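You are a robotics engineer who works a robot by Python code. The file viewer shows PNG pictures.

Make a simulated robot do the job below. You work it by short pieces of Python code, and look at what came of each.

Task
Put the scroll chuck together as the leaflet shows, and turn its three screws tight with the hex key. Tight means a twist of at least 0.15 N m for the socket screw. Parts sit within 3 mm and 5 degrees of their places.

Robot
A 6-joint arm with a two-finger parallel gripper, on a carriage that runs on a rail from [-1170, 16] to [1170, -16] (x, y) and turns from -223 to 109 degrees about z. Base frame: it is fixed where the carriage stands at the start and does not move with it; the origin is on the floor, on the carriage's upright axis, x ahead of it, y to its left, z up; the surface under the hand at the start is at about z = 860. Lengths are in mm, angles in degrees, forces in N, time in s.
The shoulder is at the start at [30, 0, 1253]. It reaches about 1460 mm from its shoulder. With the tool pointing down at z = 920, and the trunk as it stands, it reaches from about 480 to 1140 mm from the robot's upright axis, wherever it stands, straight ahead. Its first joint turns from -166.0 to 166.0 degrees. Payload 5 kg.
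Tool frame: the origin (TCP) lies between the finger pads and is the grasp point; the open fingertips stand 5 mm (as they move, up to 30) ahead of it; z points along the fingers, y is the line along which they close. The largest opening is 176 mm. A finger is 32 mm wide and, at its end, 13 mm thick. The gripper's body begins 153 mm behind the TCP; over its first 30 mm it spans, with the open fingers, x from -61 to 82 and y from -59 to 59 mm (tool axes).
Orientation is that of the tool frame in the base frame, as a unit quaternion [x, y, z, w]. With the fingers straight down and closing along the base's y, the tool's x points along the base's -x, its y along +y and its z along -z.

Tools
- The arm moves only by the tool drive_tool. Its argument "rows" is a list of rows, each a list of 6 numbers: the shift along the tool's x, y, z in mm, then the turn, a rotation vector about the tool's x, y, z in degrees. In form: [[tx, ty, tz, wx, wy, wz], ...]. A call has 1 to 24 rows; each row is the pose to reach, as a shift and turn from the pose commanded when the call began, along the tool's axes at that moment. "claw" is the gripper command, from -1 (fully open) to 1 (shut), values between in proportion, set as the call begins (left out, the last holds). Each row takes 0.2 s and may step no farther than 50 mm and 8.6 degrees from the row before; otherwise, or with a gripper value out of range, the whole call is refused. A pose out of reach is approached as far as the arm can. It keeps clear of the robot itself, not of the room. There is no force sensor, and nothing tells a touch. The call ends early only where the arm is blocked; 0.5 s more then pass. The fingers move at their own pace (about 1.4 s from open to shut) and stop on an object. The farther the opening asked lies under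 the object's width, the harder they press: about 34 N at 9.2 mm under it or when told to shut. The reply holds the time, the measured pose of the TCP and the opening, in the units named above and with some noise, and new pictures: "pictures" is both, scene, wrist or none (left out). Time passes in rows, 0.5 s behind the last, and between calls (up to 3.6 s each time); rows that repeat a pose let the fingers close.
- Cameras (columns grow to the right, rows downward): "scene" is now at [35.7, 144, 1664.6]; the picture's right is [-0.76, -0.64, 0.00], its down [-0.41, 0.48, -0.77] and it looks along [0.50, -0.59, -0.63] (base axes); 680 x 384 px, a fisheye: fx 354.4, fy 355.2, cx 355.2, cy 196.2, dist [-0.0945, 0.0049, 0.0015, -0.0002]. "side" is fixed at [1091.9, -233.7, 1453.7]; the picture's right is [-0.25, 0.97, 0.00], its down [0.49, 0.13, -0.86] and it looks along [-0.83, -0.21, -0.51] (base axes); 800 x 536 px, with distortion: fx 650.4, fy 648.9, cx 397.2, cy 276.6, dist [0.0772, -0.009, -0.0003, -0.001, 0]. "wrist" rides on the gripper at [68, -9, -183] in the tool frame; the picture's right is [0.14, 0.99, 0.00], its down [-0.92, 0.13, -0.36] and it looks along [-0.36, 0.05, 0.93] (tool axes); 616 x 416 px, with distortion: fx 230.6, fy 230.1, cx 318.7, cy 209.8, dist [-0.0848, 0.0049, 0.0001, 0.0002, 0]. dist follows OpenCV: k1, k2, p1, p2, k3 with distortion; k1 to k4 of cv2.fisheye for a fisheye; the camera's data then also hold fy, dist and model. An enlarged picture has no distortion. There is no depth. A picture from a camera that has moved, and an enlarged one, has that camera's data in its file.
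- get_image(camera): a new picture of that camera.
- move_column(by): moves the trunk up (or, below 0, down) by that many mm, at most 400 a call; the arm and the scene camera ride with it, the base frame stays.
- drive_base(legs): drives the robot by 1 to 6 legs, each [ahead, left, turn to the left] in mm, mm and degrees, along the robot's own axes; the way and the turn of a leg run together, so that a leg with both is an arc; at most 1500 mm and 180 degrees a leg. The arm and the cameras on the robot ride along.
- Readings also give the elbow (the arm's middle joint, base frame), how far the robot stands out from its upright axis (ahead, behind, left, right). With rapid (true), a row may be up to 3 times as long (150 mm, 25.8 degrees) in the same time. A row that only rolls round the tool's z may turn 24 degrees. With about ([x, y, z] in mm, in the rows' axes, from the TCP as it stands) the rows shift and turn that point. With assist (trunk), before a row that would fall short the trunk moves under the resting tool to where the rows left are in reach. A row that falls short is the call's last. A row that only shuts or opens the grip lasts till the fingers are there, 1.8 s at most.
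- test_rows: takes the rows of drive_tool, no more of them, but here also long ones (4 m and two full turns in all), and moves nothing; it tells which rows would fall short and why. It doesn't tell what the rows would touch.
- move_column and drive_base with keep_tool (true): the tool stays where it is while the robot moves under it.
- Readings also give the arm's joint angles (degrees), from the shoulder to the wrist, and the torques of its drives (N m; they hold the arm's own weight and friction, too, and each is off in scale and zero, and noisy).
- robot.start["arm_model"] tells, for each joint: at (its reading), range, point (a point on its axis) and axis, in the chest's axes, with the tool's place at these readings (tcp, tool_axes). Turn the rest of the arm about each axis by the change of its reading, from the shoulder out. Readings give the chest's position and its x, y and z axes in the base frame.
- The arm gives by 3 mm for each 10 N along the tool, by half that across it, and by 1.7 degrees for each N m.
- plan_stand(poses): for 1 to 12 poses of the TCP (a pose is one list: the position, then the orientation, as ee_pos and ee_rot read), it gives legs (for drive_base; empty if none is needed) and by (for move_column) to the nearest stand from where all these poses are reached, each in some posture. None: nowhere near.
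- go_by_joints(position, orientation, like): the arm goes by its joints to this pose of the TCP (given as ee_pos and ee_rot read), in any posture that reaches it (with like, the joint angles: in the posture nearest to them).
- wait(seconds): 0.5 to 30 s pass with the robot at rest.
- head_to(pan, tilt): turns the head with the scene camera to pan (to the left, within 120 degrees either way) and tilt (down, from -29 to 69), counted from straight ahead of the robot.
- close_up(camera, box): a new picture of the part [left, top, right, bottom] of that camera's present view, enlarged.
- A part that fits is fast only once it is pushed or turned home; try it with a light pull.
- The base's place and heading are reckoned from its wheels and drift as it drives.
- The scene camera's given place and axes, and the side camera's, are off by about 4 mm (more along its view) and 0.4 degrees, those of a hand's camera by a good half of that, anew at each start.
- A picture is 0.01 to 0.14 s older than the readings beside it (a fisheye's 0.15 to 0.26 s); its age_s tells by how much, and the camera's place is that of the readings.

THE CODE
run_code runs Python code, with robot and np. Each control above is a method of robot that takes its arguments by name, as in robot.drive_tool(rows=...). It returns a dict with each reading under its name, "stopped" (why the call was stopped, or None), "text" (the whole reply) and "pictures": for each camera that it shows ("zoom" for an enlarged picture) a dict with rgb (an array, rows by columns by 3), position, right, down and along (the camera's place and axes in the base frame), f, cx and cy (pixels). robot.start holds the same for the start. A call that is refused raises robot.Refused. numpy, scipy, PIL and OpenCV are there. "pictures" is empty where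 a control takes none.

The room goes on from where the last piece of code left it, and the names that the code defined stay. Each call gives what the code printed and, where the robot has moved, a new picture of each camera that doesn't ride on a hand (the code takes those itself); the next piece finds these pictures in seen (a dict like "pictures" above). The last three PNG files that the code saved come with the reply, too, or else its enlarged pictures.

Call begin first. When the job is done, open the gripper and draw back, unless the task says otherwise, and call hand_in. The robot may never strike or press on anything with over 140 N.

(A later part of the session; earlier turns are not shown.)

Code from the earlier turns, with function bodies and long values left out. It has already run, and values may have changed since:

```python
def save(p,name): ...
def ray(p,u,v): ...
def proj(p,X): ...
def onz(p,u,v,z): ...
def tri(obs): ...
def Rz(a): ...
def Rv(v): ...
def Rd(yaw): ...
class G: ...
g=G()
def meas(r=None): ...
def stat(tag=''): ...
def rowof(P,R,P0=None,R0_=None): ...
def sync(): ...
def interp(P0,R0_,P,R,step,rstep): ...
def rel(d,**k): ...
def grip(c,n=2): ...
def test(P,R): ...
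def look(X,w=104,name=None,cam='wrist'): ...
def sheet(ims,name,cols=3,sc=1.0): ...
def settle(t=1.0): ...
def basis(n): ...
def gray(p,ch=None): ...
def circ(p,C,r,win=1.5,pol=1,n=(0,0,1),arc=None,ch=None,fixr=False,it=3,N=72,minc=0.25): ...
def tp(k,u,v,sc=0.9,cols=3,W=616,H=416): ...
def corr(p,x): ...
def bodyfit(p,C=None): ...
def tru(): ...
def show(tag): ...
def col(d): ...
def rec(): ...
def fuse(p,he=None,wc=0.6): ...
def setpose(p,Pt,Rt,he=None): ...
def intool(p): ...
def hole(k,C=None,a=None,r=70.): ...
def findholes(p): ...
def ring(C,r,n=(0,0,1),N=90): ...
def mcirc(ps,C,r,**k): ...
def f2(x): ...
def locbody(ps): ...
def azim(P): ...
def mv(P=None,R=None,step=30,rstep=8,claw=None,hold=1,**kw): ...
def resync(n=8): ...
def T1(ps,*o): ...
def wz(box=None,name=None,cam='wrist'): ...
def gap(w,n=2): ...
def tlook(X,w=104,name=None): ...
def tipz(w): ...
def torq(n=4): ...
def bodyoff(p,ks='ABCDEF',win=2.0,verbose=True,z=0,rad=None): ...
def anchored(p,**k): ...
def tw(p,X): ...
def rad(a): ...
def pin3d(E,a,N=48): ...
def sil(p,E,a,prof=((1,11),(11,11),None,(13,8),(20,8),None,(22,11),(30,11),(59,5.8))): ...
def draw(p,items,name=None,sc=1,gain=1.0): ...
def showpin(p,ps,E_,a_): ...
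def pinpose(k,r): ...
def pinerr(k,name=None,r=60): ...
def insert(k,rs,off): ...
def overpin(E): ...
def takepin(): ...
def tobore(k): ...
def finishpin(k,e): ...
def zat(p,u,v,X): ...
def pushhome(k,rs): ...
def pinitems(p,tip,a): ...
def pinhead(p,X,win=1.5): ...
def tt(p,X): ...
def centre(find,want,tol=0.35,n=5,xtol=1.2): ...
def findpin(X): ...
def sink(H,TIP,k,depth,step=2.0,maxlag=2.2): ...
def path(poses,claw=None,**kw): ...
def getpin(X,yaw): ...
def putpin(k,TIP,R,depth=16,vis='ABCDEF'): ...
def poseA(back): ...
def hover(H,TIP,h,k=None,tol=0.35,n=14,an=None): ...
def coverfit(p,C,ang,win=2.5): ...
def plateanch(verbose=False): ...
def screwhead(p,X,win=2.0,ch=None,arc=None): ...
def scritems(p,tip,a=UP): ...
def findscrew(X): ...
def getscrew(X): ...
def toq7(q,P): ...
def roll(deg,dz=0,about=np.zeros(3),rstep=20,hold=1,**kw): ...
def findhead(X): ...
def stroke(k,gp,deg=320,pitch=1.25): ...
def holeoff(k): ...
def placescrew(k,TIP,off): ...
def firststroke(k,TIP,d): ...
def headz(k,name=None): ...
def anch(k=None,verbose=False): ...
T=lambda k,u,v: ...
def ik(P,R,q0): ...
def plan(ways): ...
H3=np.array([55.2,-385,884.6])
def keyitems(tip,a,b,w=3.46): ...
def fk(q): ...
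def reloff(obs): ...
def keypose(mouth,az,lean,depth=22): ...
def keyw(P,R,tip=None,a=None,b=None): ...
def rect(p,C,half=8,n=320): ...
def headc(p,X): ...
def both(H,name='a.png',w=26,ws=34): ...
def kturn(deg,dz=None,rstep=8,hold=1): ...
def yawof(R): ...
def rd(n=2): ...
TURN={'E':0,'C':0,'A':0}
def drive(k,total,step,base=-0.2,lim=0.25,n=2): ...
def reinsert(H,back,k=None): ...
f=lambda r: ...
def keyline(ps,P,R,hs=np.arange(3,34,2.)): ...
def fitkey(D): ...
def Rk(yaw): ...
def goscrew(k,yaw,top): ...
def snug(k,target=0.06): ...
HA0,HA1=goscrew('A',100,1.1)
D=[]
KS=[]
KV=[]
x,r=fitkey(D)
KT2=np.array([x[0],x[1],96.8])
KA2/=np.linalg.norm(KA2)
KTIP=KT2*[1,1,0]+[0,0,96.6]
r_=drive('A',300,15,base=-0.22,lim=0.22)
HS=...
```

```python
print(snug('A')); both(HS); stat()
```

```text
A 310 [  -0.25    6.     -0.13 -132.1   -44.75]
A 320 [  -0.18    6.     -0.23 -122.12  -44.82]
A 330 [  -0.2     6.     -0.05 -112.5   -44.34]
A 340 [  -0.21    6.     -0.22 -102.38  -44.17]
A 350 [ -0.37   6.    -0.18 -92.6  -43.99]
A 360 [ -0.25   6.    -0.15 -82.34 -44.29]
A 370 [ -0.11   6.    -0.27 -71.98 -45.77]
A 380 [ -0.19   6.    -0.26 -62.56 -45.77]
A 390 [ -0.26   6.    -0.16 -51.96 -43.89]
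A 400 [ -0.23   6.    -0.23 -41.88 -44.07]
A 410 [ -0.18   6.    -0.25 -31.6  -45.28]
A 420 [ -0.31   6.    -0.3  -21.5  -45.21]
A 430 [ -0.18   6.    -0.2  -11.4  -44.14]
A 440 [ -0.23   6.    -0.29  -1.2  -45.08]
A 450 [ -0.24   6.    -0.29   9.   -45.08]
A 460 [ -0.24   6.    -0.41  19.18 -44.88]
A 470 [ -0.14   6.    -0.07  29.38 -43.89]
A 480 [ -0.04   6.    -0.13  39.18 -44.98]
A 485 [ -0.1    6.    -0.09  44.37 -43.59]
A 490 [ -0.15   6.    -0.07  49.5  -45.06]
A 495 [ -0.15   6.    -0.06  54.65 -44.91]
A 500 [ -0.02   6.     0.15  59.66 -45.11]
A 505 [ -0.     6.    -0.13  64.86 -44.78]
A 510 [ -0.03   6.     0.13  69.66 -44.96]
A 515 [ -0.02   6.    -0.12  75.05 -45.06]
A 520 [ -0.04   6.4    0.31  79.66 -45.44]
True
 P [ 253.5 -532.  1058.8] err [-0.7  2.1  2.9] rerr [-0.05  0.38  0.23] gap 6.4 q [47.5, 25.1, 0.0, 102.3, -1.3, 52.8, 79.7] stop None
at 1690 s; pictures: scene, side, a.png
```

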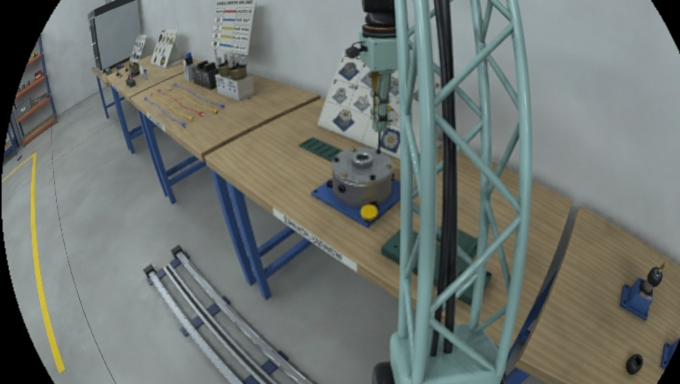

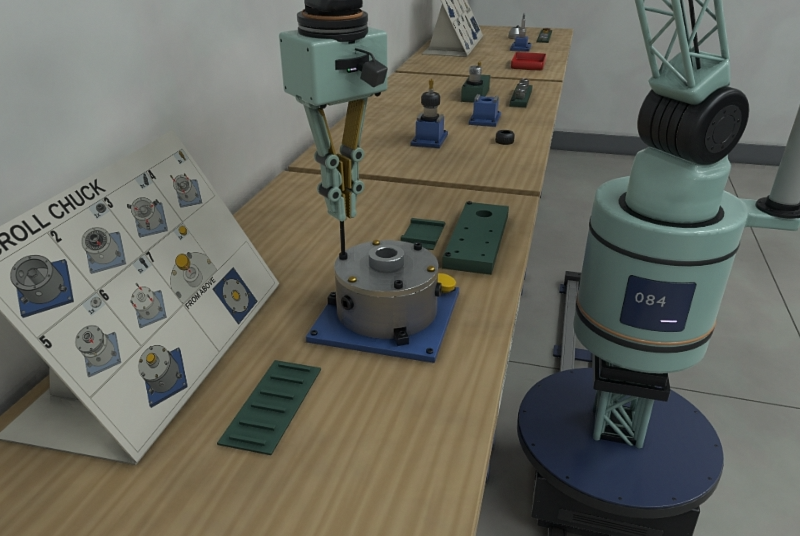

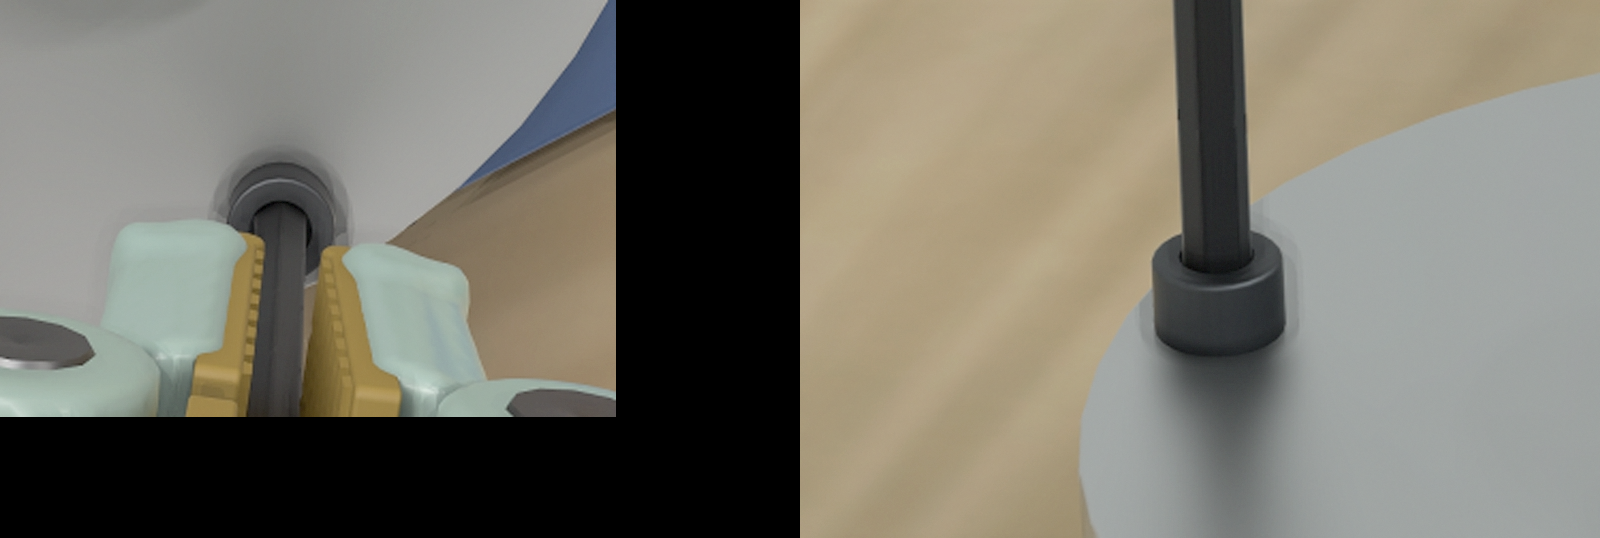

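```python
for i in range(10):
    kturn(4,dz=0); TURN['A']+=4; m=rd(16); print(TURN['A'],m.round(2))
    if m[0]>0.12 or m[1]>7.2: break
pb=tlook([-10,0,10],104); ps=look(HS+[0,0,1],34,None,'side')
f=lambda r:np.clip(255*(r/255.)**0.7*1.15,0,255).astype(np.uint8)
sheet([f(pb['rgb']),f(ps['rgb'])],'a.png',2,1.0)
```

```text
524 [  0.02   6.4    0.31  83.61 -44.89]
528 [  0.02   6.4   -0.08  87.91 -45.27]
532 [  0.01   6.4    0.16  91.23 -45.48]
536 [  0.03   6.4    0.09  95.16 -43.57]
540 [  0.09   6.4    0.24  99.39 -44.18]
544 [  0.16   6.41   0.26 103.22 -45.41]
at 1739 s; pictures: scene, side, a.png
```

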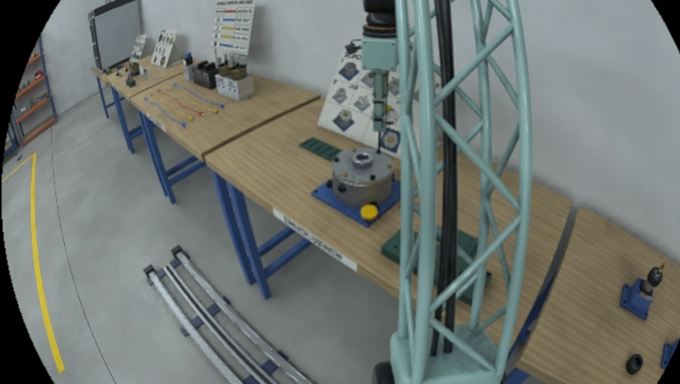

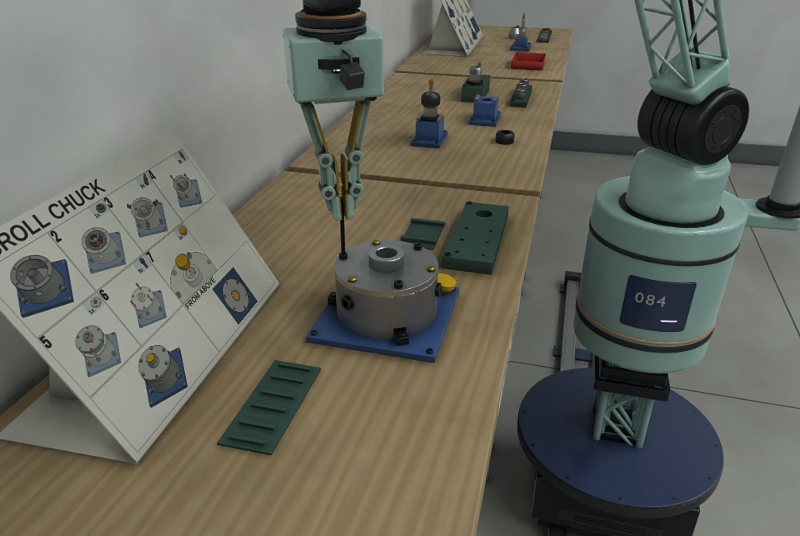

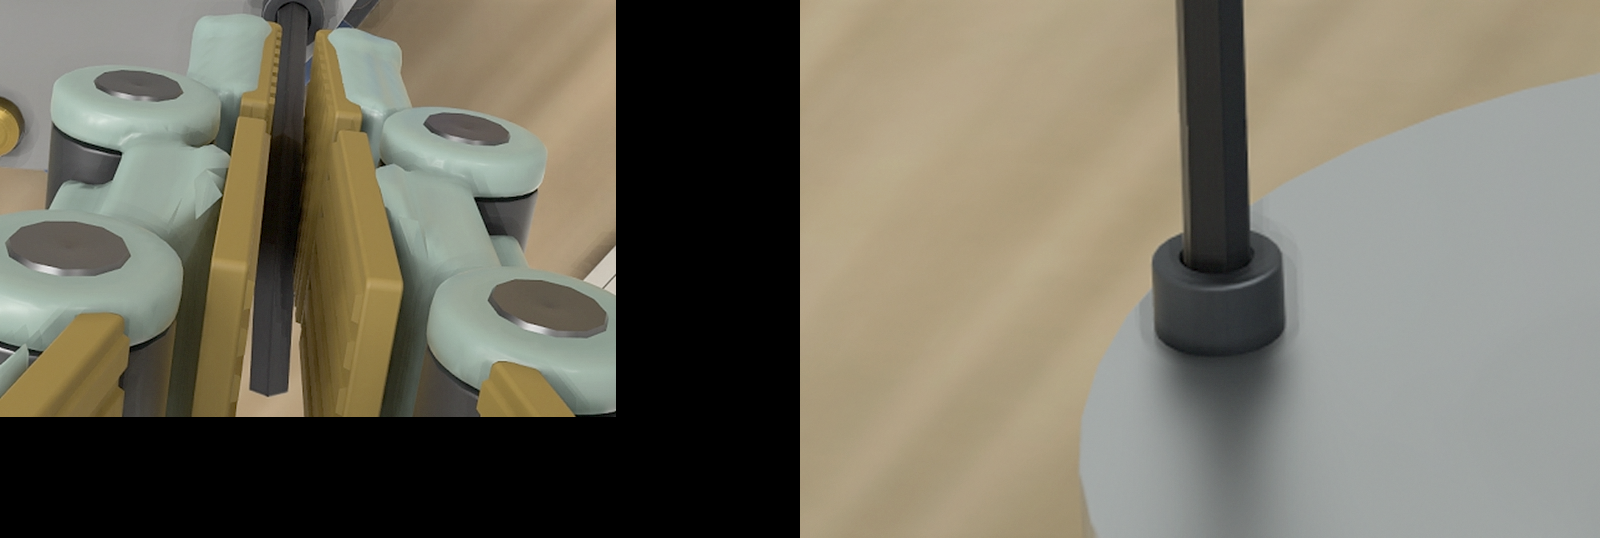

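```python
print('loaded',rd(12).round(2)); print(yawof(g.R))
kturn(-6,dz=0); print('eased',rd(10).round(2))
rel([0,0,4],hold=1); rel([0,0,4],hold=1); rel([0,0,14],hold=2); print('free',rd(10).round(2)); headz('A')
def remeasure(step=-70,name='b.png'):
    D=[];KS=[];KV=[]
    for i in range(4):
        if i: kturn(step,dz=0,hold=3); settle(0.5)
        p0=anch(); ps=look(g.P+g.R@(KTIP+[0,0,-12]),70,None,'side'); D.append((p0['tool'],keyline(ps,*p0['tool']))); KS.append(ps); KV.append((p0,tlook(KTIP,40)))
    x,r=fitkey(D); print(x.round(3),r,[len(d[1]) for d in D])
    KT2=np.array([x[0],x[1],KTIP[2]]); KA2=np.array([x[2],x[3],1]); KA2/=np.linalg.norm(KA2)
    sheet([draw(s,keyw(*v[0]['tool'],KT2,KA2),None,1,1.5)[:400,200:620] for s,v in zip(KS,KV)]+[draw(intool(v[1]),keyw(np.zeros(3),np.eye(3),KT2,KA2)[2:],None,1,1.5)[:400,100:520] for v in KV],name,4,1.0)
    return KT2,KA2
KTIP,KAX=remeasure(-75); print(yawof(g.R))
HE0,HE1=goscrew('E',100,-0.5); print(HE0,HE1)
```

```text
loaded [  0.03   6.3    0.07 103.3  -45.35]
-150.9990201882353
eased [ -0.22   6.    -0.45  98.   -45.31]
free [ -0.15   6.    -0.34  97.8  -47.38]
A gap under head -0.5 side off [-0.03  0.08] (0.059402637627235855, 1.0)
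[0.61 0.42 0.02 0.01 0.12] 0.03966594953697662 [16, 16, 16, 16]
80.00097981176471
landmarks 6 [-0.35  0.31 -0.56] 0.44
[-0.08 -0.01  0.  ] (np.float64(3.761841038562807), 0.03151460538451323, 0.8472222222222222) [-0.07 -0.08  0.  ] 0.7058823529411765
landmarks 7 [-0.05 -0.33 -0.58] 0.79
[-0.41 -0.04  0.  ] (np.float64(3.4450101680103598), 0.14071741201480736, 0.7638888888888888) [-0.12  0.02  0.  ] 0.6176470588235294
landmarks 2 [-0.08 -0.15 -1.94] 0.99
[0.08 0.05 0.  ] (np.float64(3.4090835216822133), 0.1104938919722287, 0.8055555555555556) [-0.15 -0.13  0.  ] 0.5294117647058824
 P [ 316.1 -427.5 1088.5] err [0.1 1.  0.3] rerr [-0.08  0.12 -0.41] gap 6.0 q [37.7, 21.7, 0.0, 103.8, -1.6, 54.7, 83.3] stop None
[ 315.31 -429.58  965.65] [ 315.2  -429.64  965.65]
at 1778 s; pictures: scene, side, b.png, a.png
```

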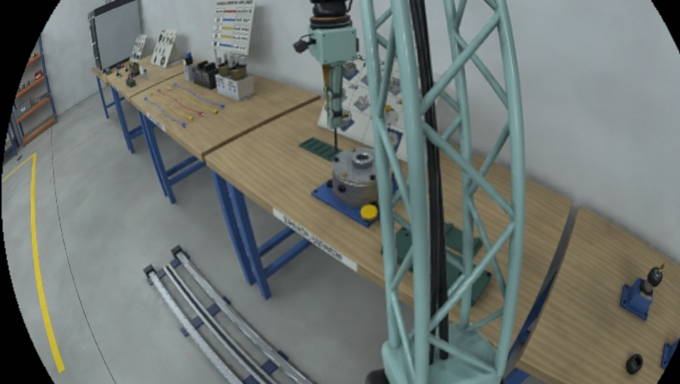

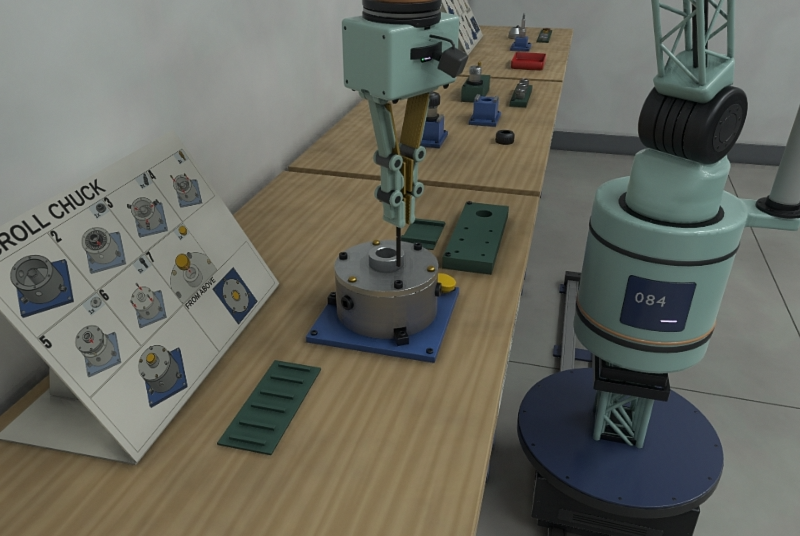

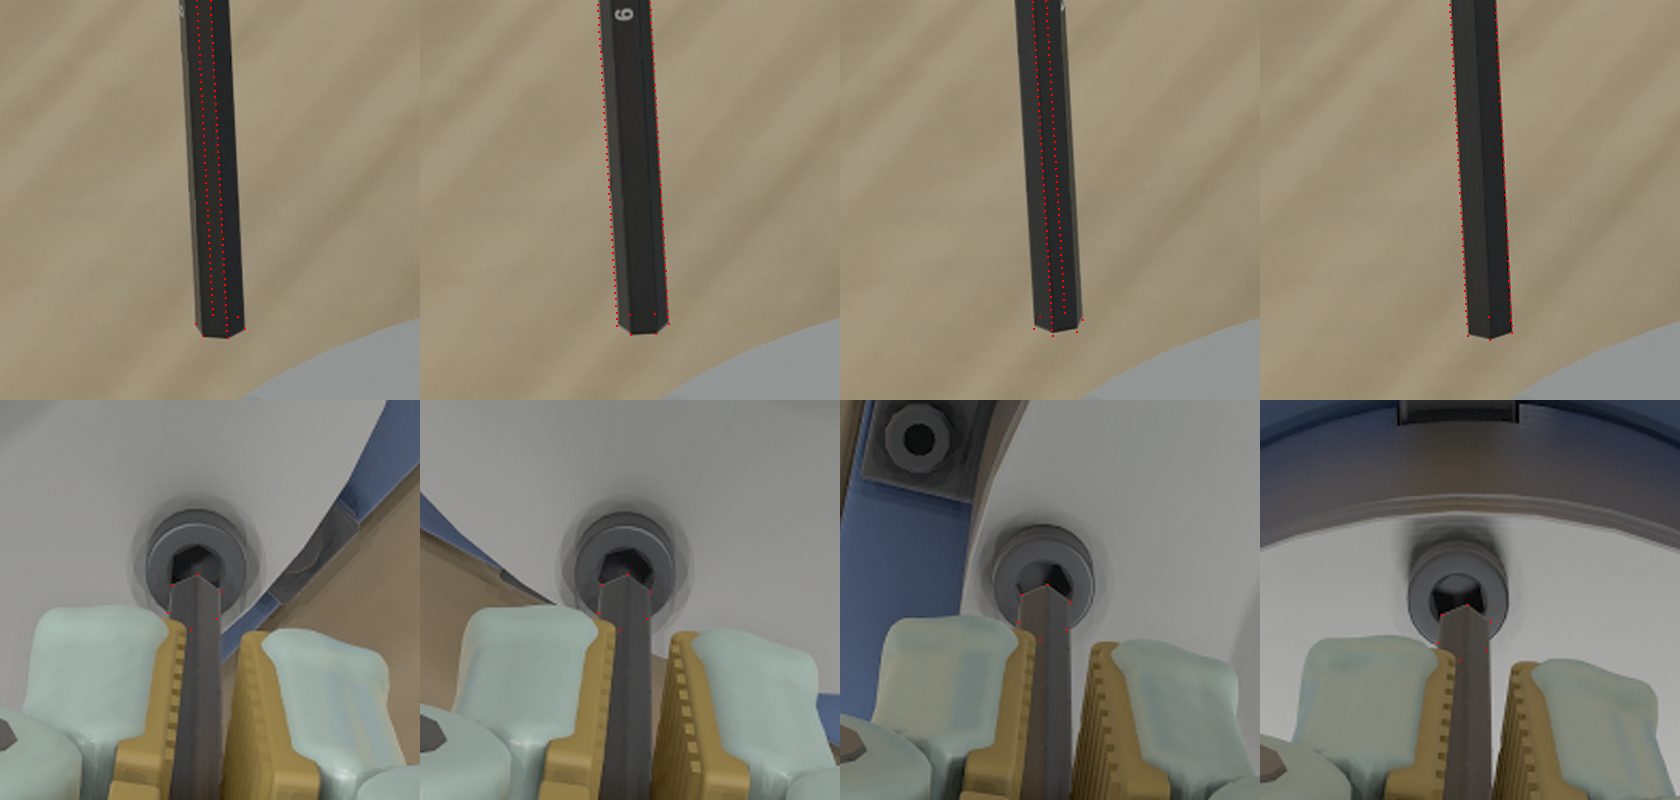

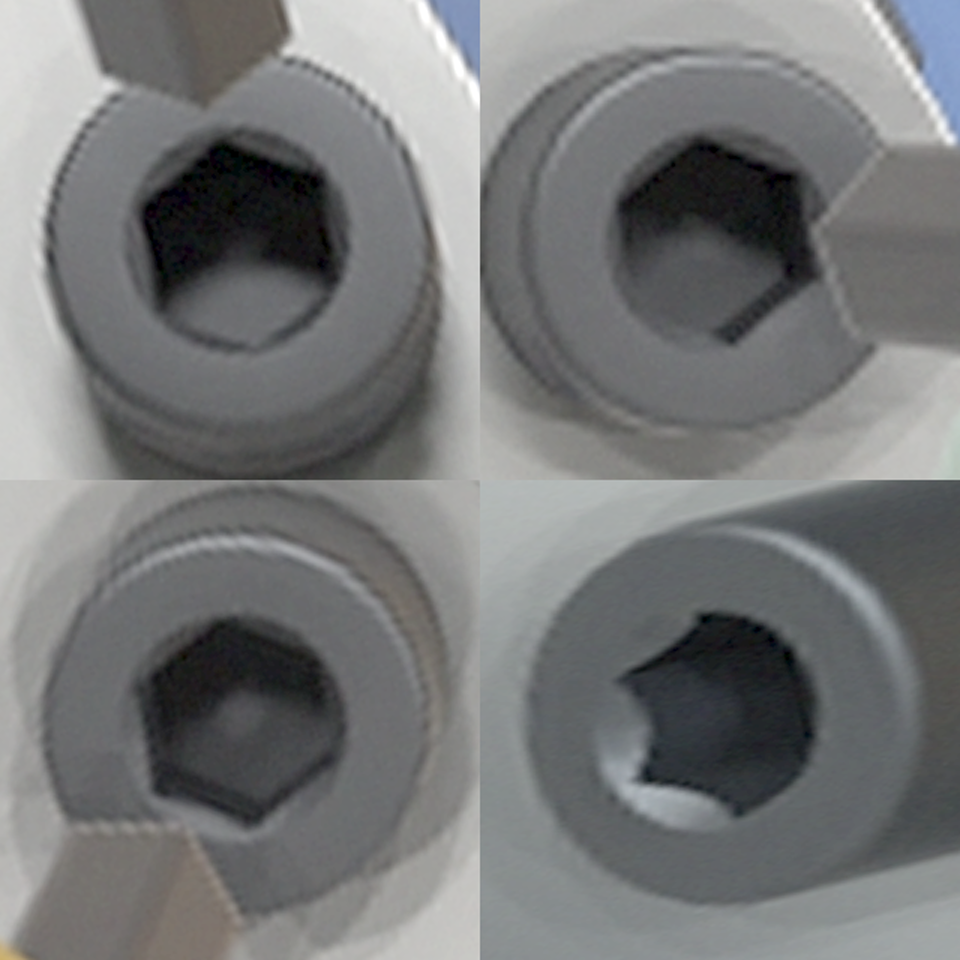

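```python
def recheck(k,H,yaw,target=0.11,maxdeg=30):
    d=(yawof(g.R)-yaw+180)%360-180; kturn(d,dz=0,hold=1)
    mv(H+[0,0,10]-Rk(yaw)@KTIP,Rk(yaw),step=8,hold=2)
    p,e=hover(H,KTIP,2.0,tol=0.3,n=8)
    p,e=sink(H,KTIP,None,6.0,step=2.0,maxlag=1.8)
    if e[2]>-3.5: print('not in'); both(H); return False
    print('base',rd(14).round(2)); t=0
    while t<maxdeg:
        kturn(3,dz=0); t+=3; m=rd(14); print(k,t,m.round(2))
        if m[0]>target or m[1]>7.0: break
    both(H); return True
HS=np.array([315.25,-429.6,965.65])
print(recheck('E',HS,-20.5)); print(yawof(g.R))
```

```text
landmarks 7 [0.29 0.83 0.5 ] 0.62
  hover err [-0.77  1.02  9.41]
  hover err [ 1.25 -1.15  0.72]
  hover err [-0.21  0.38  0.07]
  hover err [-0.31  0.42  0.86]
  hover err [-0.18  0.39  0.14]
  hover err [-0.83  1.02 -0.14]
  hover err [-0.48 -0.19  0.13]
  hover err [ 0.4  -0.7   0.45]
  want 0.5 tip [ 0.3  -0.66  0.13] [2.62, -43.91, 0.55, -17.23, 0.05, -0.81, -0.28]
  want -1.5 tip [ 0.31 -0.65  0.18] [0.66, -41.51, 0.84, -15.5, -0.04, -1.07, -0.3]
  want -3.5 tip [ 0.34 -0.68  0.23] [1.68, -38.69, 1.53, -14.2, 0.42, -1.35, -0.47]
  lagging
not in
False
-20.49742433112907
at 1792 s; pictures: scene, side, a.png
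```

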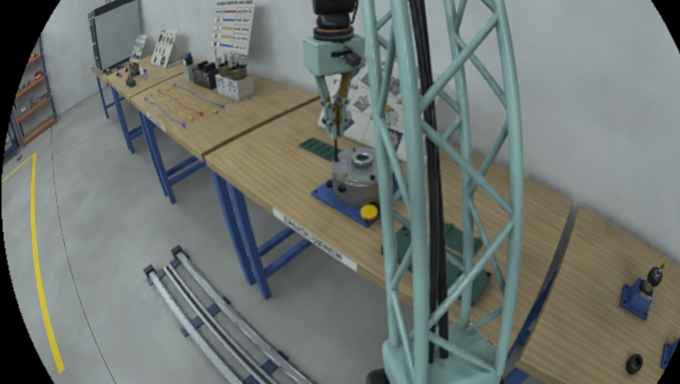

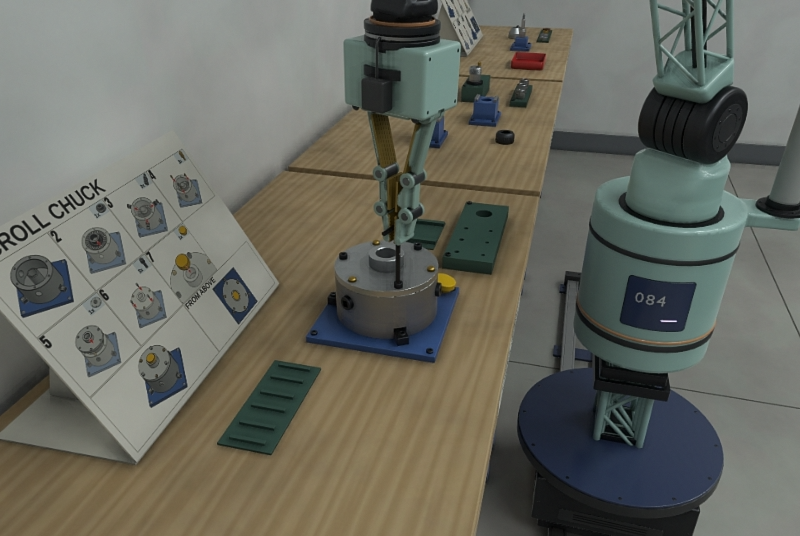

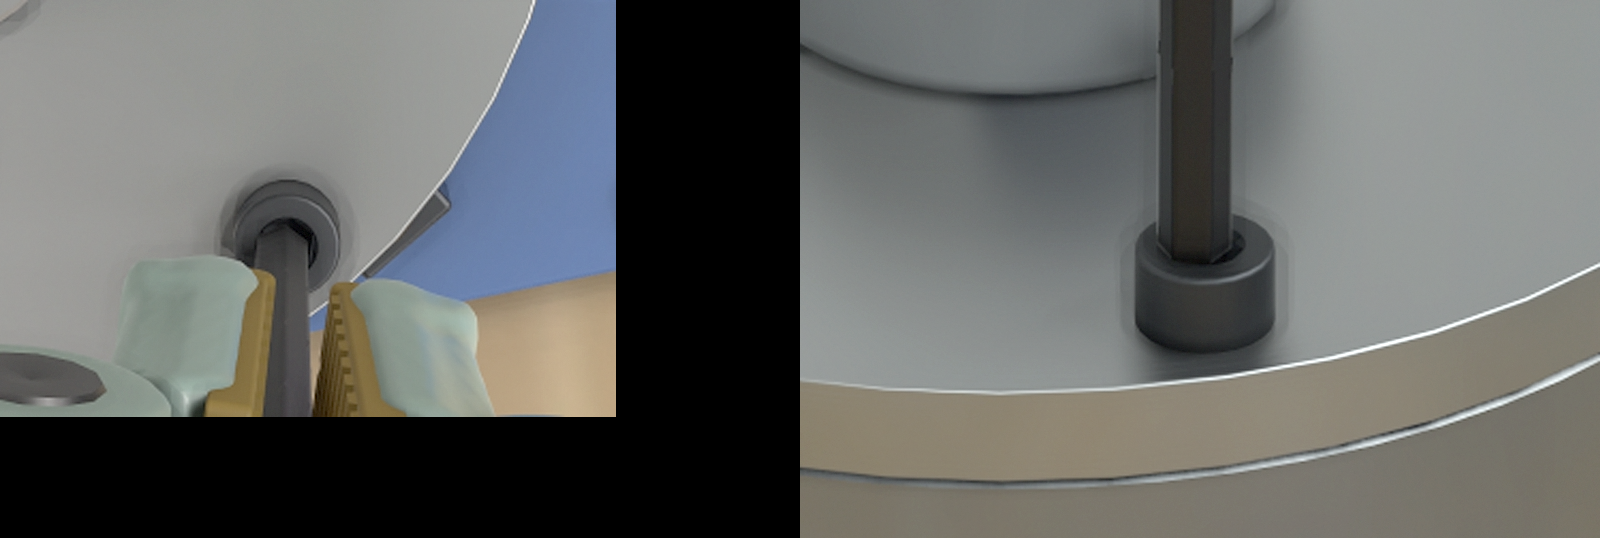

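```python
def insert(H):
    for t in range(3):
        p,e=hover(H,KTIP,2.0,tol=0.3,n=14)
        if np.hypot(*e[:2])>0.45: continue
        p,e=sink(H,KTIP,None,6.0,step=2.0,maxlag=1.5)
        if e[2]<-3.5: return True
        rel([0,0,6],hold=2)
    return False
def load(k,target=0.11,maxdeg=30):
    print('base',rd(14).round(2)); t=0
    while t<maxdeg:
        kturn(3,dz=0); t+=3; m=rd(14); print(k,t,m.round(2))
        if m[0]>target or m[1]>7.0: break
rel([0,0,6],hold=2)
ok=insert(HS); print(ok)
if ok: load('E')
both(HS); print(yawof(g.R))
```

```text
landmarks 7 [ 0.07 -0.04  0.02] 0.64
  hover err [ 0.53 -0.34 -1.  ]
  hover err [-0.26  0.31  0.19]
  hover err [ 0.62 -0.21  0.71]
  hover err [-0.56  0.37 -0.17]
  hover err [0.53 0.47 0.62]
  hover err [ 0.5  -0.1   0.31]
  hover err [ 0.67 -0.03 -1.05]
  hover err [-0.22 -0.94  0.02]
  hover err [-0.78 -0.02 -0.33]
  hover err [-0.52  0.06  0.47]
  hover err [-0.1   0.27  0.84]
  want 0.8 tip [-0.09  0.16  0.87] [1.23, -45.18, 1.94, -17.79, 0.11, -1.14, -0.42]
  want -1.2 tip [ 0.03  0.26 -1.36] [0.02, -45.36, 1.0, -16.92, 0.01, -0.77, -0.25]
  want -3.2 tip [-0.09  0.36 -3.87] [0.56, -43.92, 2.61, -16.67, -0.22, -0.73, -0.29]
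  want -5.2 tip [ 0.1   0.24 -4.49] [1.6, -43.19, 0.91, -15.93, -0.11, -0.96, -0.21]
  want -6.0 tip [ 0.1   0.23 -4.49] [0.92, -41.57, 1.77, -16.47, -0.09, -1.02, -0.2]
  lagging
True
base [ -0.21   6.    -0.12 -18.4  -42.58]
E 3 [ -0.18   6.    -0.04 -15.3  -41.33]
E 6 [ -0.06   6.     0.11 -12.33 -41.26]
E 9 [ -0.01   6.     0.06  -9.18 -41.33]
E 12 [  0.     6.6    0.37  -6.24 -41.17]
E 15 [  0.03   6.6    0.15  -2.53 -41.34]
E 18 [  0.03   6.6    0.46   0.27 -41.69]
E 21 [  0.08   6.6    0.31   3.52 -41.18]
E 24 [  0.12   6.6    0.24   6.7  -41.27]
-44.49742433112906
at 1869 s; pictures: scene, side, a.png
```

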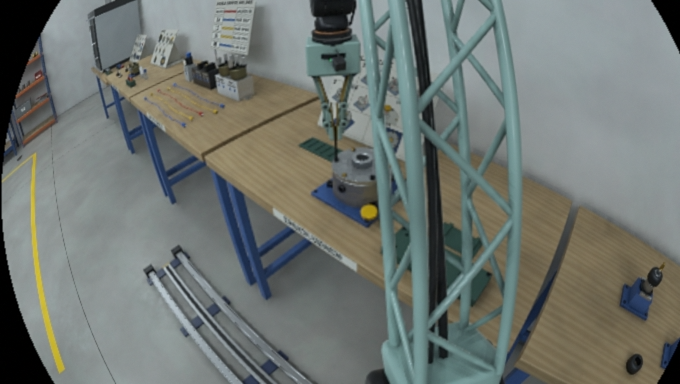

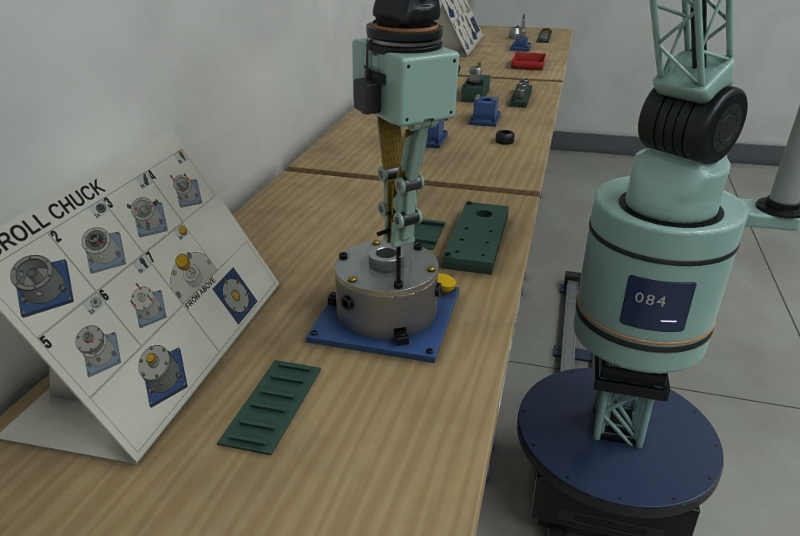

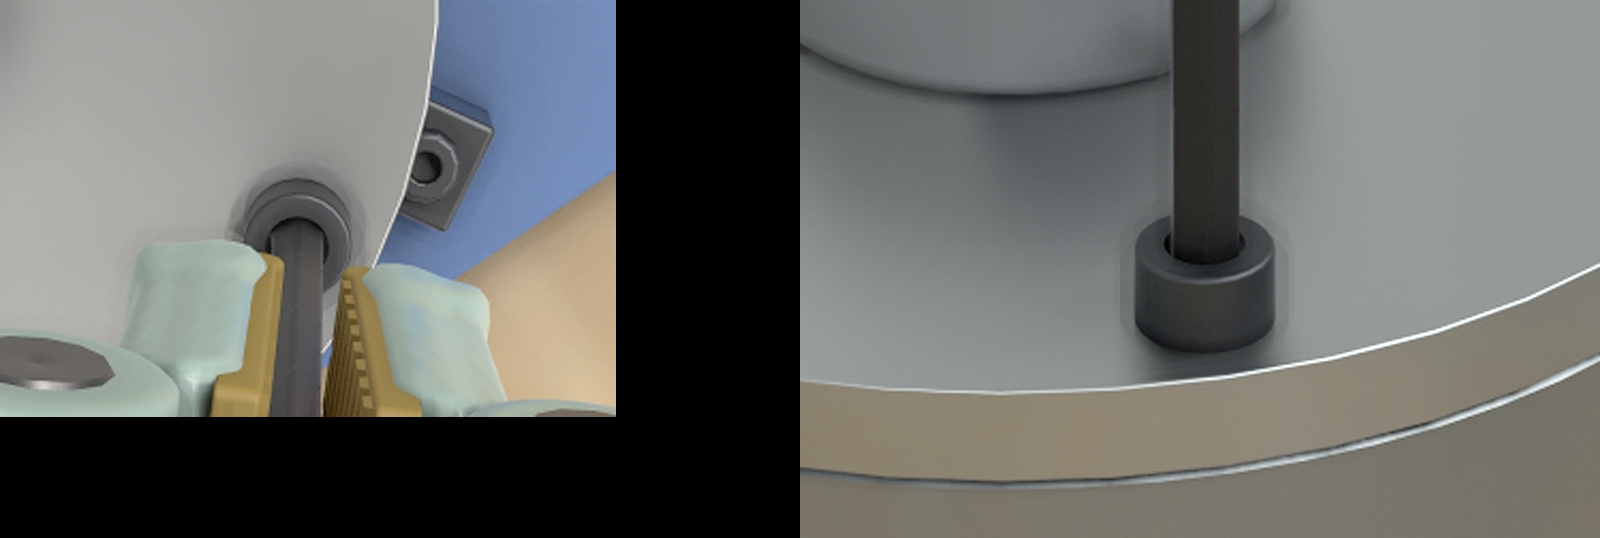

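```python
kturn(-6,dz=0); print('eased',rd(8).round(2))
rel([0,0,4],hold=1); rel([0,0,4],hold=1); rel([0,0,14],hold=2)
kturn(90,dz=0,hold=1)
KTIP,KAX=remeasure(-70); print(yawof(g.R))
HC0,HC1=goscrew('C',100,-0.5); print(HC0,HC1)
```

```text
eased [ -0.1    5.9   -0.29   0.73 -41.28]
[ 0.21  0.17  0.01 -0.    0.27] 0.08308974993698205 [15, 15, 15, 15]
81.50257566887095
landmarks 4 [-0.96 -1.52 -0.46] 0.5
[-0.25 -0.18  0.  ] (np.float64(3.7571603722971547), 0.021993021938926605, 0.8472222222222222) [-0.23 -0.25  0.  ] 0.8529411764705882
landmarks 2 [-0.4  -0.58 -0.04] 0.49
[-0.6  -0.43  0.  ] (np.float64(3.4262294657346013), 0.1001681756513686, 0.9027777777777778) [-0.32 -0.36  0.  ] 0.7352941176470589
landmarks 5 [-0.17 -0.71 -0.83] 0.78
[ 0.   -0.25  0.  ] (np.float64(3.371744003715649), 0.14056752445545895, 0.5555555555555556) [-0.28 -0.17  0.  ] 0.5588235294117647
 P [ 193.9 -425.6 1090. ] err [-0.2  1.4  1.8] rerr [ 0.05 -0.04 -0.25] gap 5.9 q [45.1, 14.6, 0.0, 115.1, -0.5, 50.1, 75.1] stop None
[ 194.08 -427.79  965.65] [ 193.81 -428.05  965.65]
at 1899 s; pictures: scene, side, b.png, a.png
```

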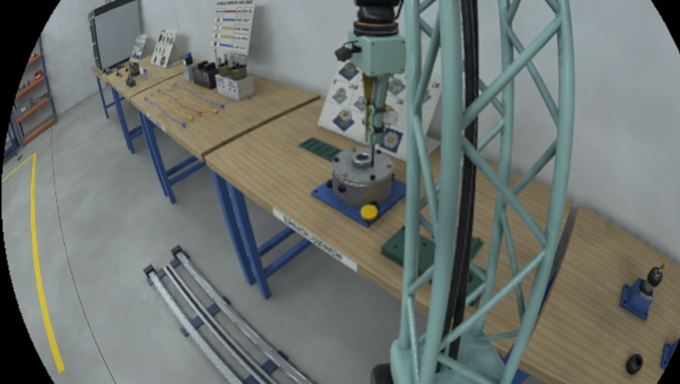

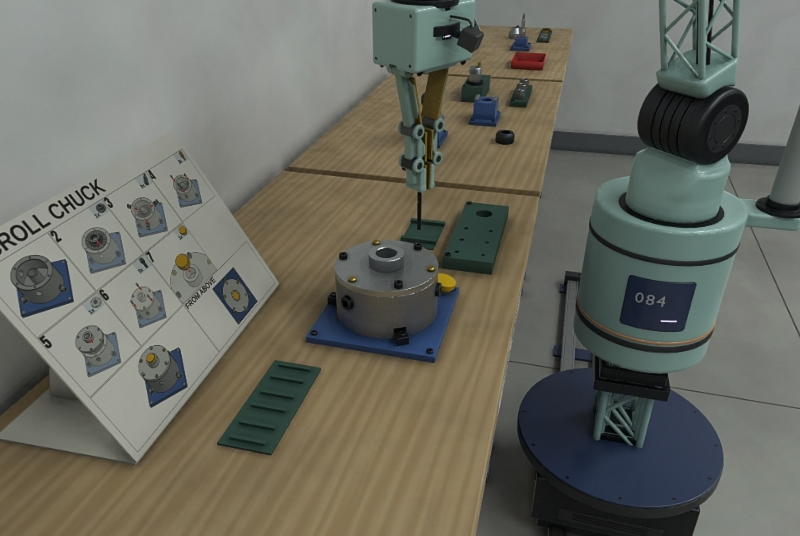

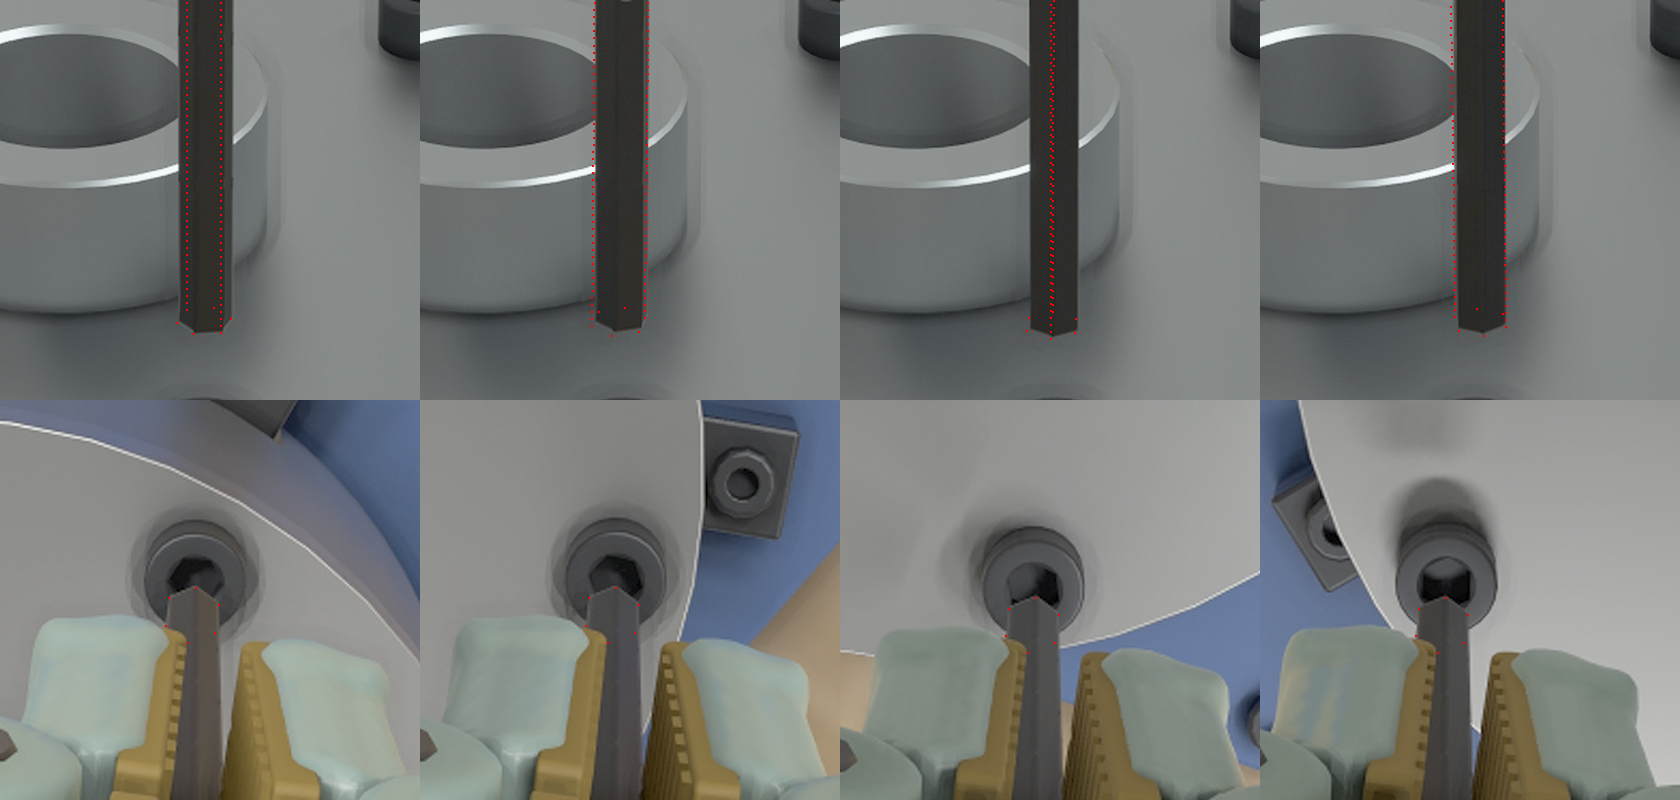

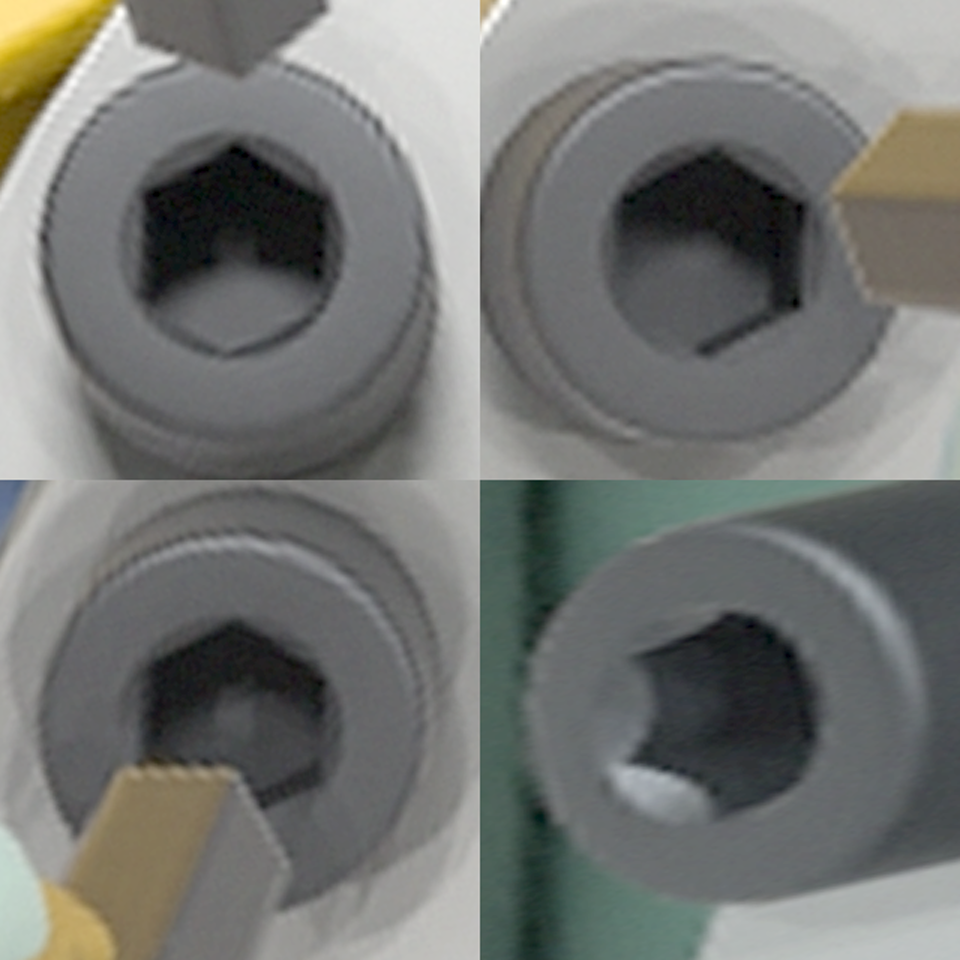

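```python
HS=np.array([193.9,-427.95,965.65]); KTIP[2]=96.4
kturn(-207.5,dz=0,hold=1); print(yawof(g.R))
mv(HS+[0,0,10]-Rk(87.5)@KTIP,Rk(87.5),step=8,hold=2)
ok=insert(HS); print(ok)
if ok: load('C')
both(HS); print(yawof(g.R))
```

```text
87.49945724650922
landmarks 6 [-0.63 -0.77 -0.09] 0.49
  hover err [0.51 1.42 8.33]
  hover err [ 0.08 -0.59  1.51]
  hover err [-0.55  0.67  0.24]
  hover err [-0.62  0.39 -0.14]
  hover err [-0.24  0.65  0.15]
  hover err [0.54 0.43 0.62]
  hover err [ 0.34  0.29 -0.14]
  hover err [-0.61  0.78  0.07]
  hover err [0.   0.96 0.4 ]
  hover err [ 0.49 -0.12 -0.24]
  hover err [ 0.45 -0.23  0.8 ]
  hover err [ 0.1  -0.36 -0.46]
  hover err [-0.15  0.7   0.06]
  hover err [ 0.53 -0.2  -0.13]
landmarks 6 [-0.01  1.1  -0.05] 0.49
  hover err [ 0.53 -0.2  -0.14]
  hover err [-0.42  0.31 -0.25]
  hover err [-0.37 -0.29 -0.35]
  hover err [-0.1  -0.92 -0.6 ]
  hover err [-0.36  0.1   0.03]
  hover err [-0.28 -0.09 -0.23]
  want -0.2 tip [ 0.64 -0.7   0.34] [0.37, -37.12, 2.7, -16.52, -0.13, -0.99, -0.29]
  want -2.2 tip [ 0.72 -0.71  0.37] [0.21, -35.19, 1.35, -14.95, 0.02, -1.13, -0.11]
  lagging
landmarks 7 [-1.06 -0.09 -0.91] 0.71
  hover err [ 0.44 -0.91  2.73]
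  hover err [-1.29  0.61 -0.12]
  hover err [-0.27 -0.06  0.22]
  want 0.2 tip [-0.42  1.24  0.43] [0.55, -36.58, 1.86, -16.68, -0.07, -1.04, -0.22]
  want -1.8 tip [ 0.2   0.29 -1.64] [1.41, -38.62, 2.84, -16.79, 0.14, -0.93, -0.25]
  want -3.8 tip [ 0.24  0.53 -3.43] [1.02, -36.2, 0.9, -16.98, 0.15, -0.91, -0.21]
  want -5.8 tip [ 0.19  0.36 -4.49] [1.28, -37.29, 1.67, -15.85, 0.06, -0.91, -0.18]
  want -6.0 tip [ 0.18  0.36 -4.48] [0.11, -35.97, 1.7, -15.72, -0.01, -0.72, -0.27]
  lagging
True
base [  -0.23    5.9    -0.26 -133.5   -36.48]
C 3 [  -0.23    5.9    -0.19 -130.61  -34.48]
C 6 [  -0.04    5.9     0.11 -127.99  -34.59]
C 9 [  -0.05    5.9     0.12 -125.45  -34.7 ]
C 12 [   0.      6.2     0.14 -122.52  -34.52]
C 15 [   0.1     6.2     0.28 -119.78  -34.3 ]
C 18 [   0.07    6.2     0.18 -116.82  -33.93]
C 21 [   0.14    6.2     0.38 -113.91  -34.3 ]
66.49945724650922
at 1988 s; pictures: scene, side, a.png
```

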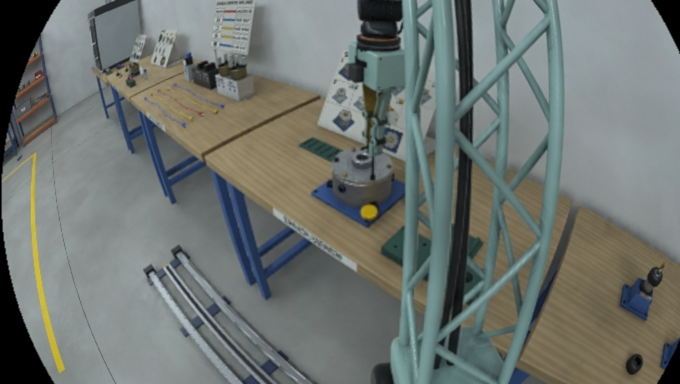

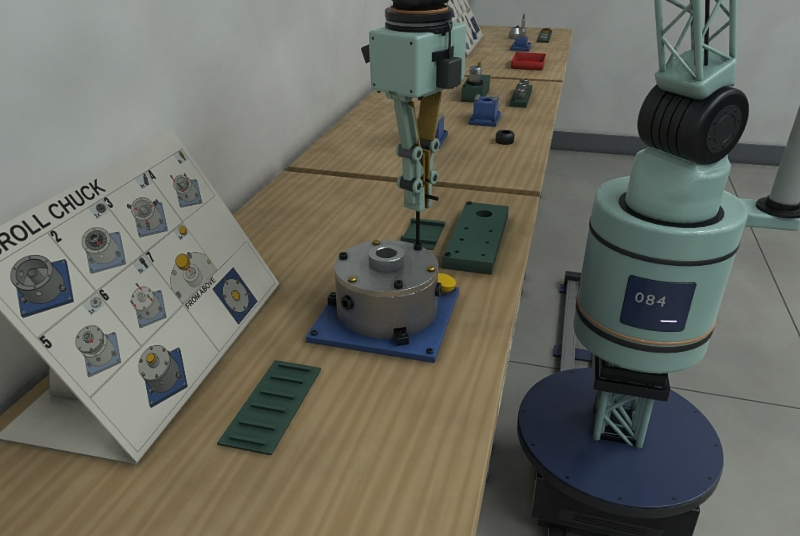

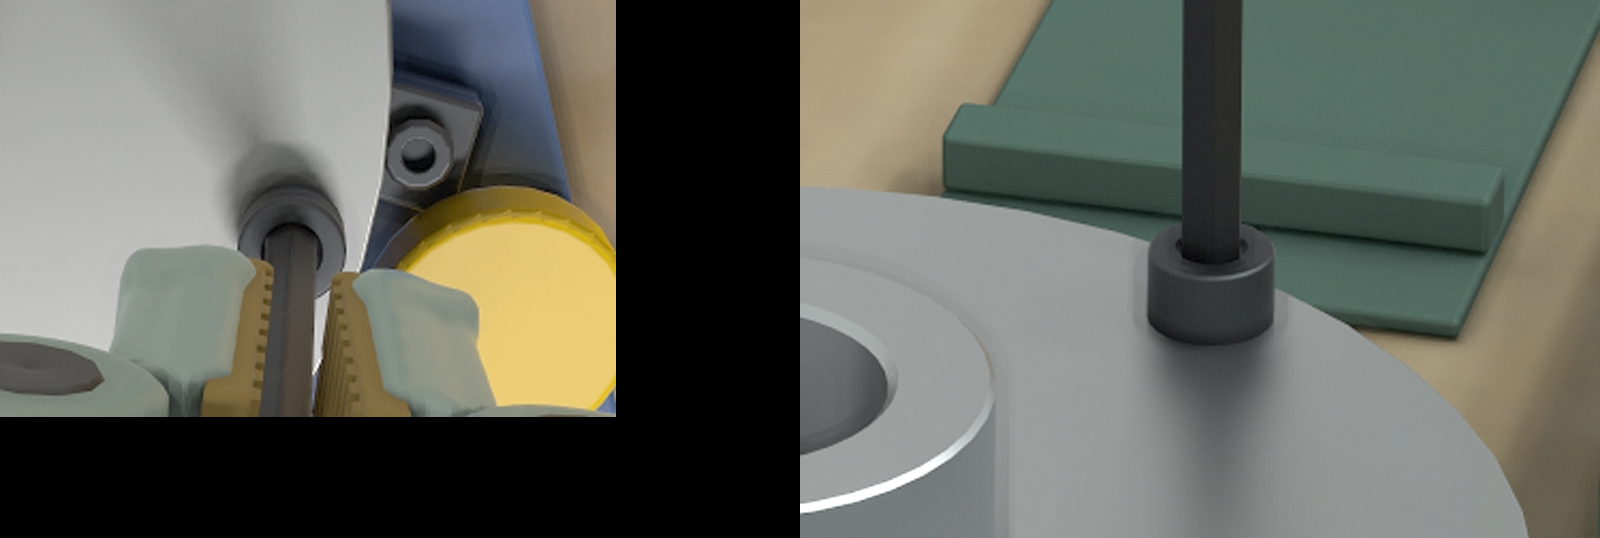

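```python
kturn(-6,dz=0); print('eased',rd(8).round(2))
rel([0,0,4],hold=1); rel([0,0,4],hold=1); rel([0,0,30],hold=2)
p=tlook(KTIP,40); a1=draw(intool(p),keyw(np.zeros(3),np.eye(3),KTIP,KAX)[2:],None,1,1.5)
R_=Rk(111); mv([55,-385,1095],R_,step=25,hold=1); mv(H3+[0,0,22]-R_@KTIP,R_,step=20,hold=3); settle(0.5); stat()
p=look(H3,40); c=circ(p,H3,4.6,2.0,pol=1,it=4); print(c, tw(p,KTIP))
ps=look(H3+[0,0,10],60,None,'side')
sheet([a1,draw(p,[ring(c[0],c[1],N=30)],None,1,1.5),draw(ps,keyw(*p['tool'],KTIP,KAX)+[ring(c[0],c[1],N=30)],None,1,1.5)],'a.png',2,1.0)
```

```text
eased [  -0.16    5.7    -0.16 -119.11  -34.59]
 P [  57.6 -383.9 1004.2] err [1.8 1.6 1.2] rerr [ 0.09 -0.11 -0.48] gap 5.7 q [53.8, 11.8, 0.0, 133.6, 0.2, 35.1, -164.9] stop None
(array([  54.74, -384.02,  884.6 ]), np.float64(4.624441156919676), 0.020733121272245914, 0.8055555555555556) [  56.95 -382.59  907.58]
at 1998 s; pictures: scene, side, a.png
```

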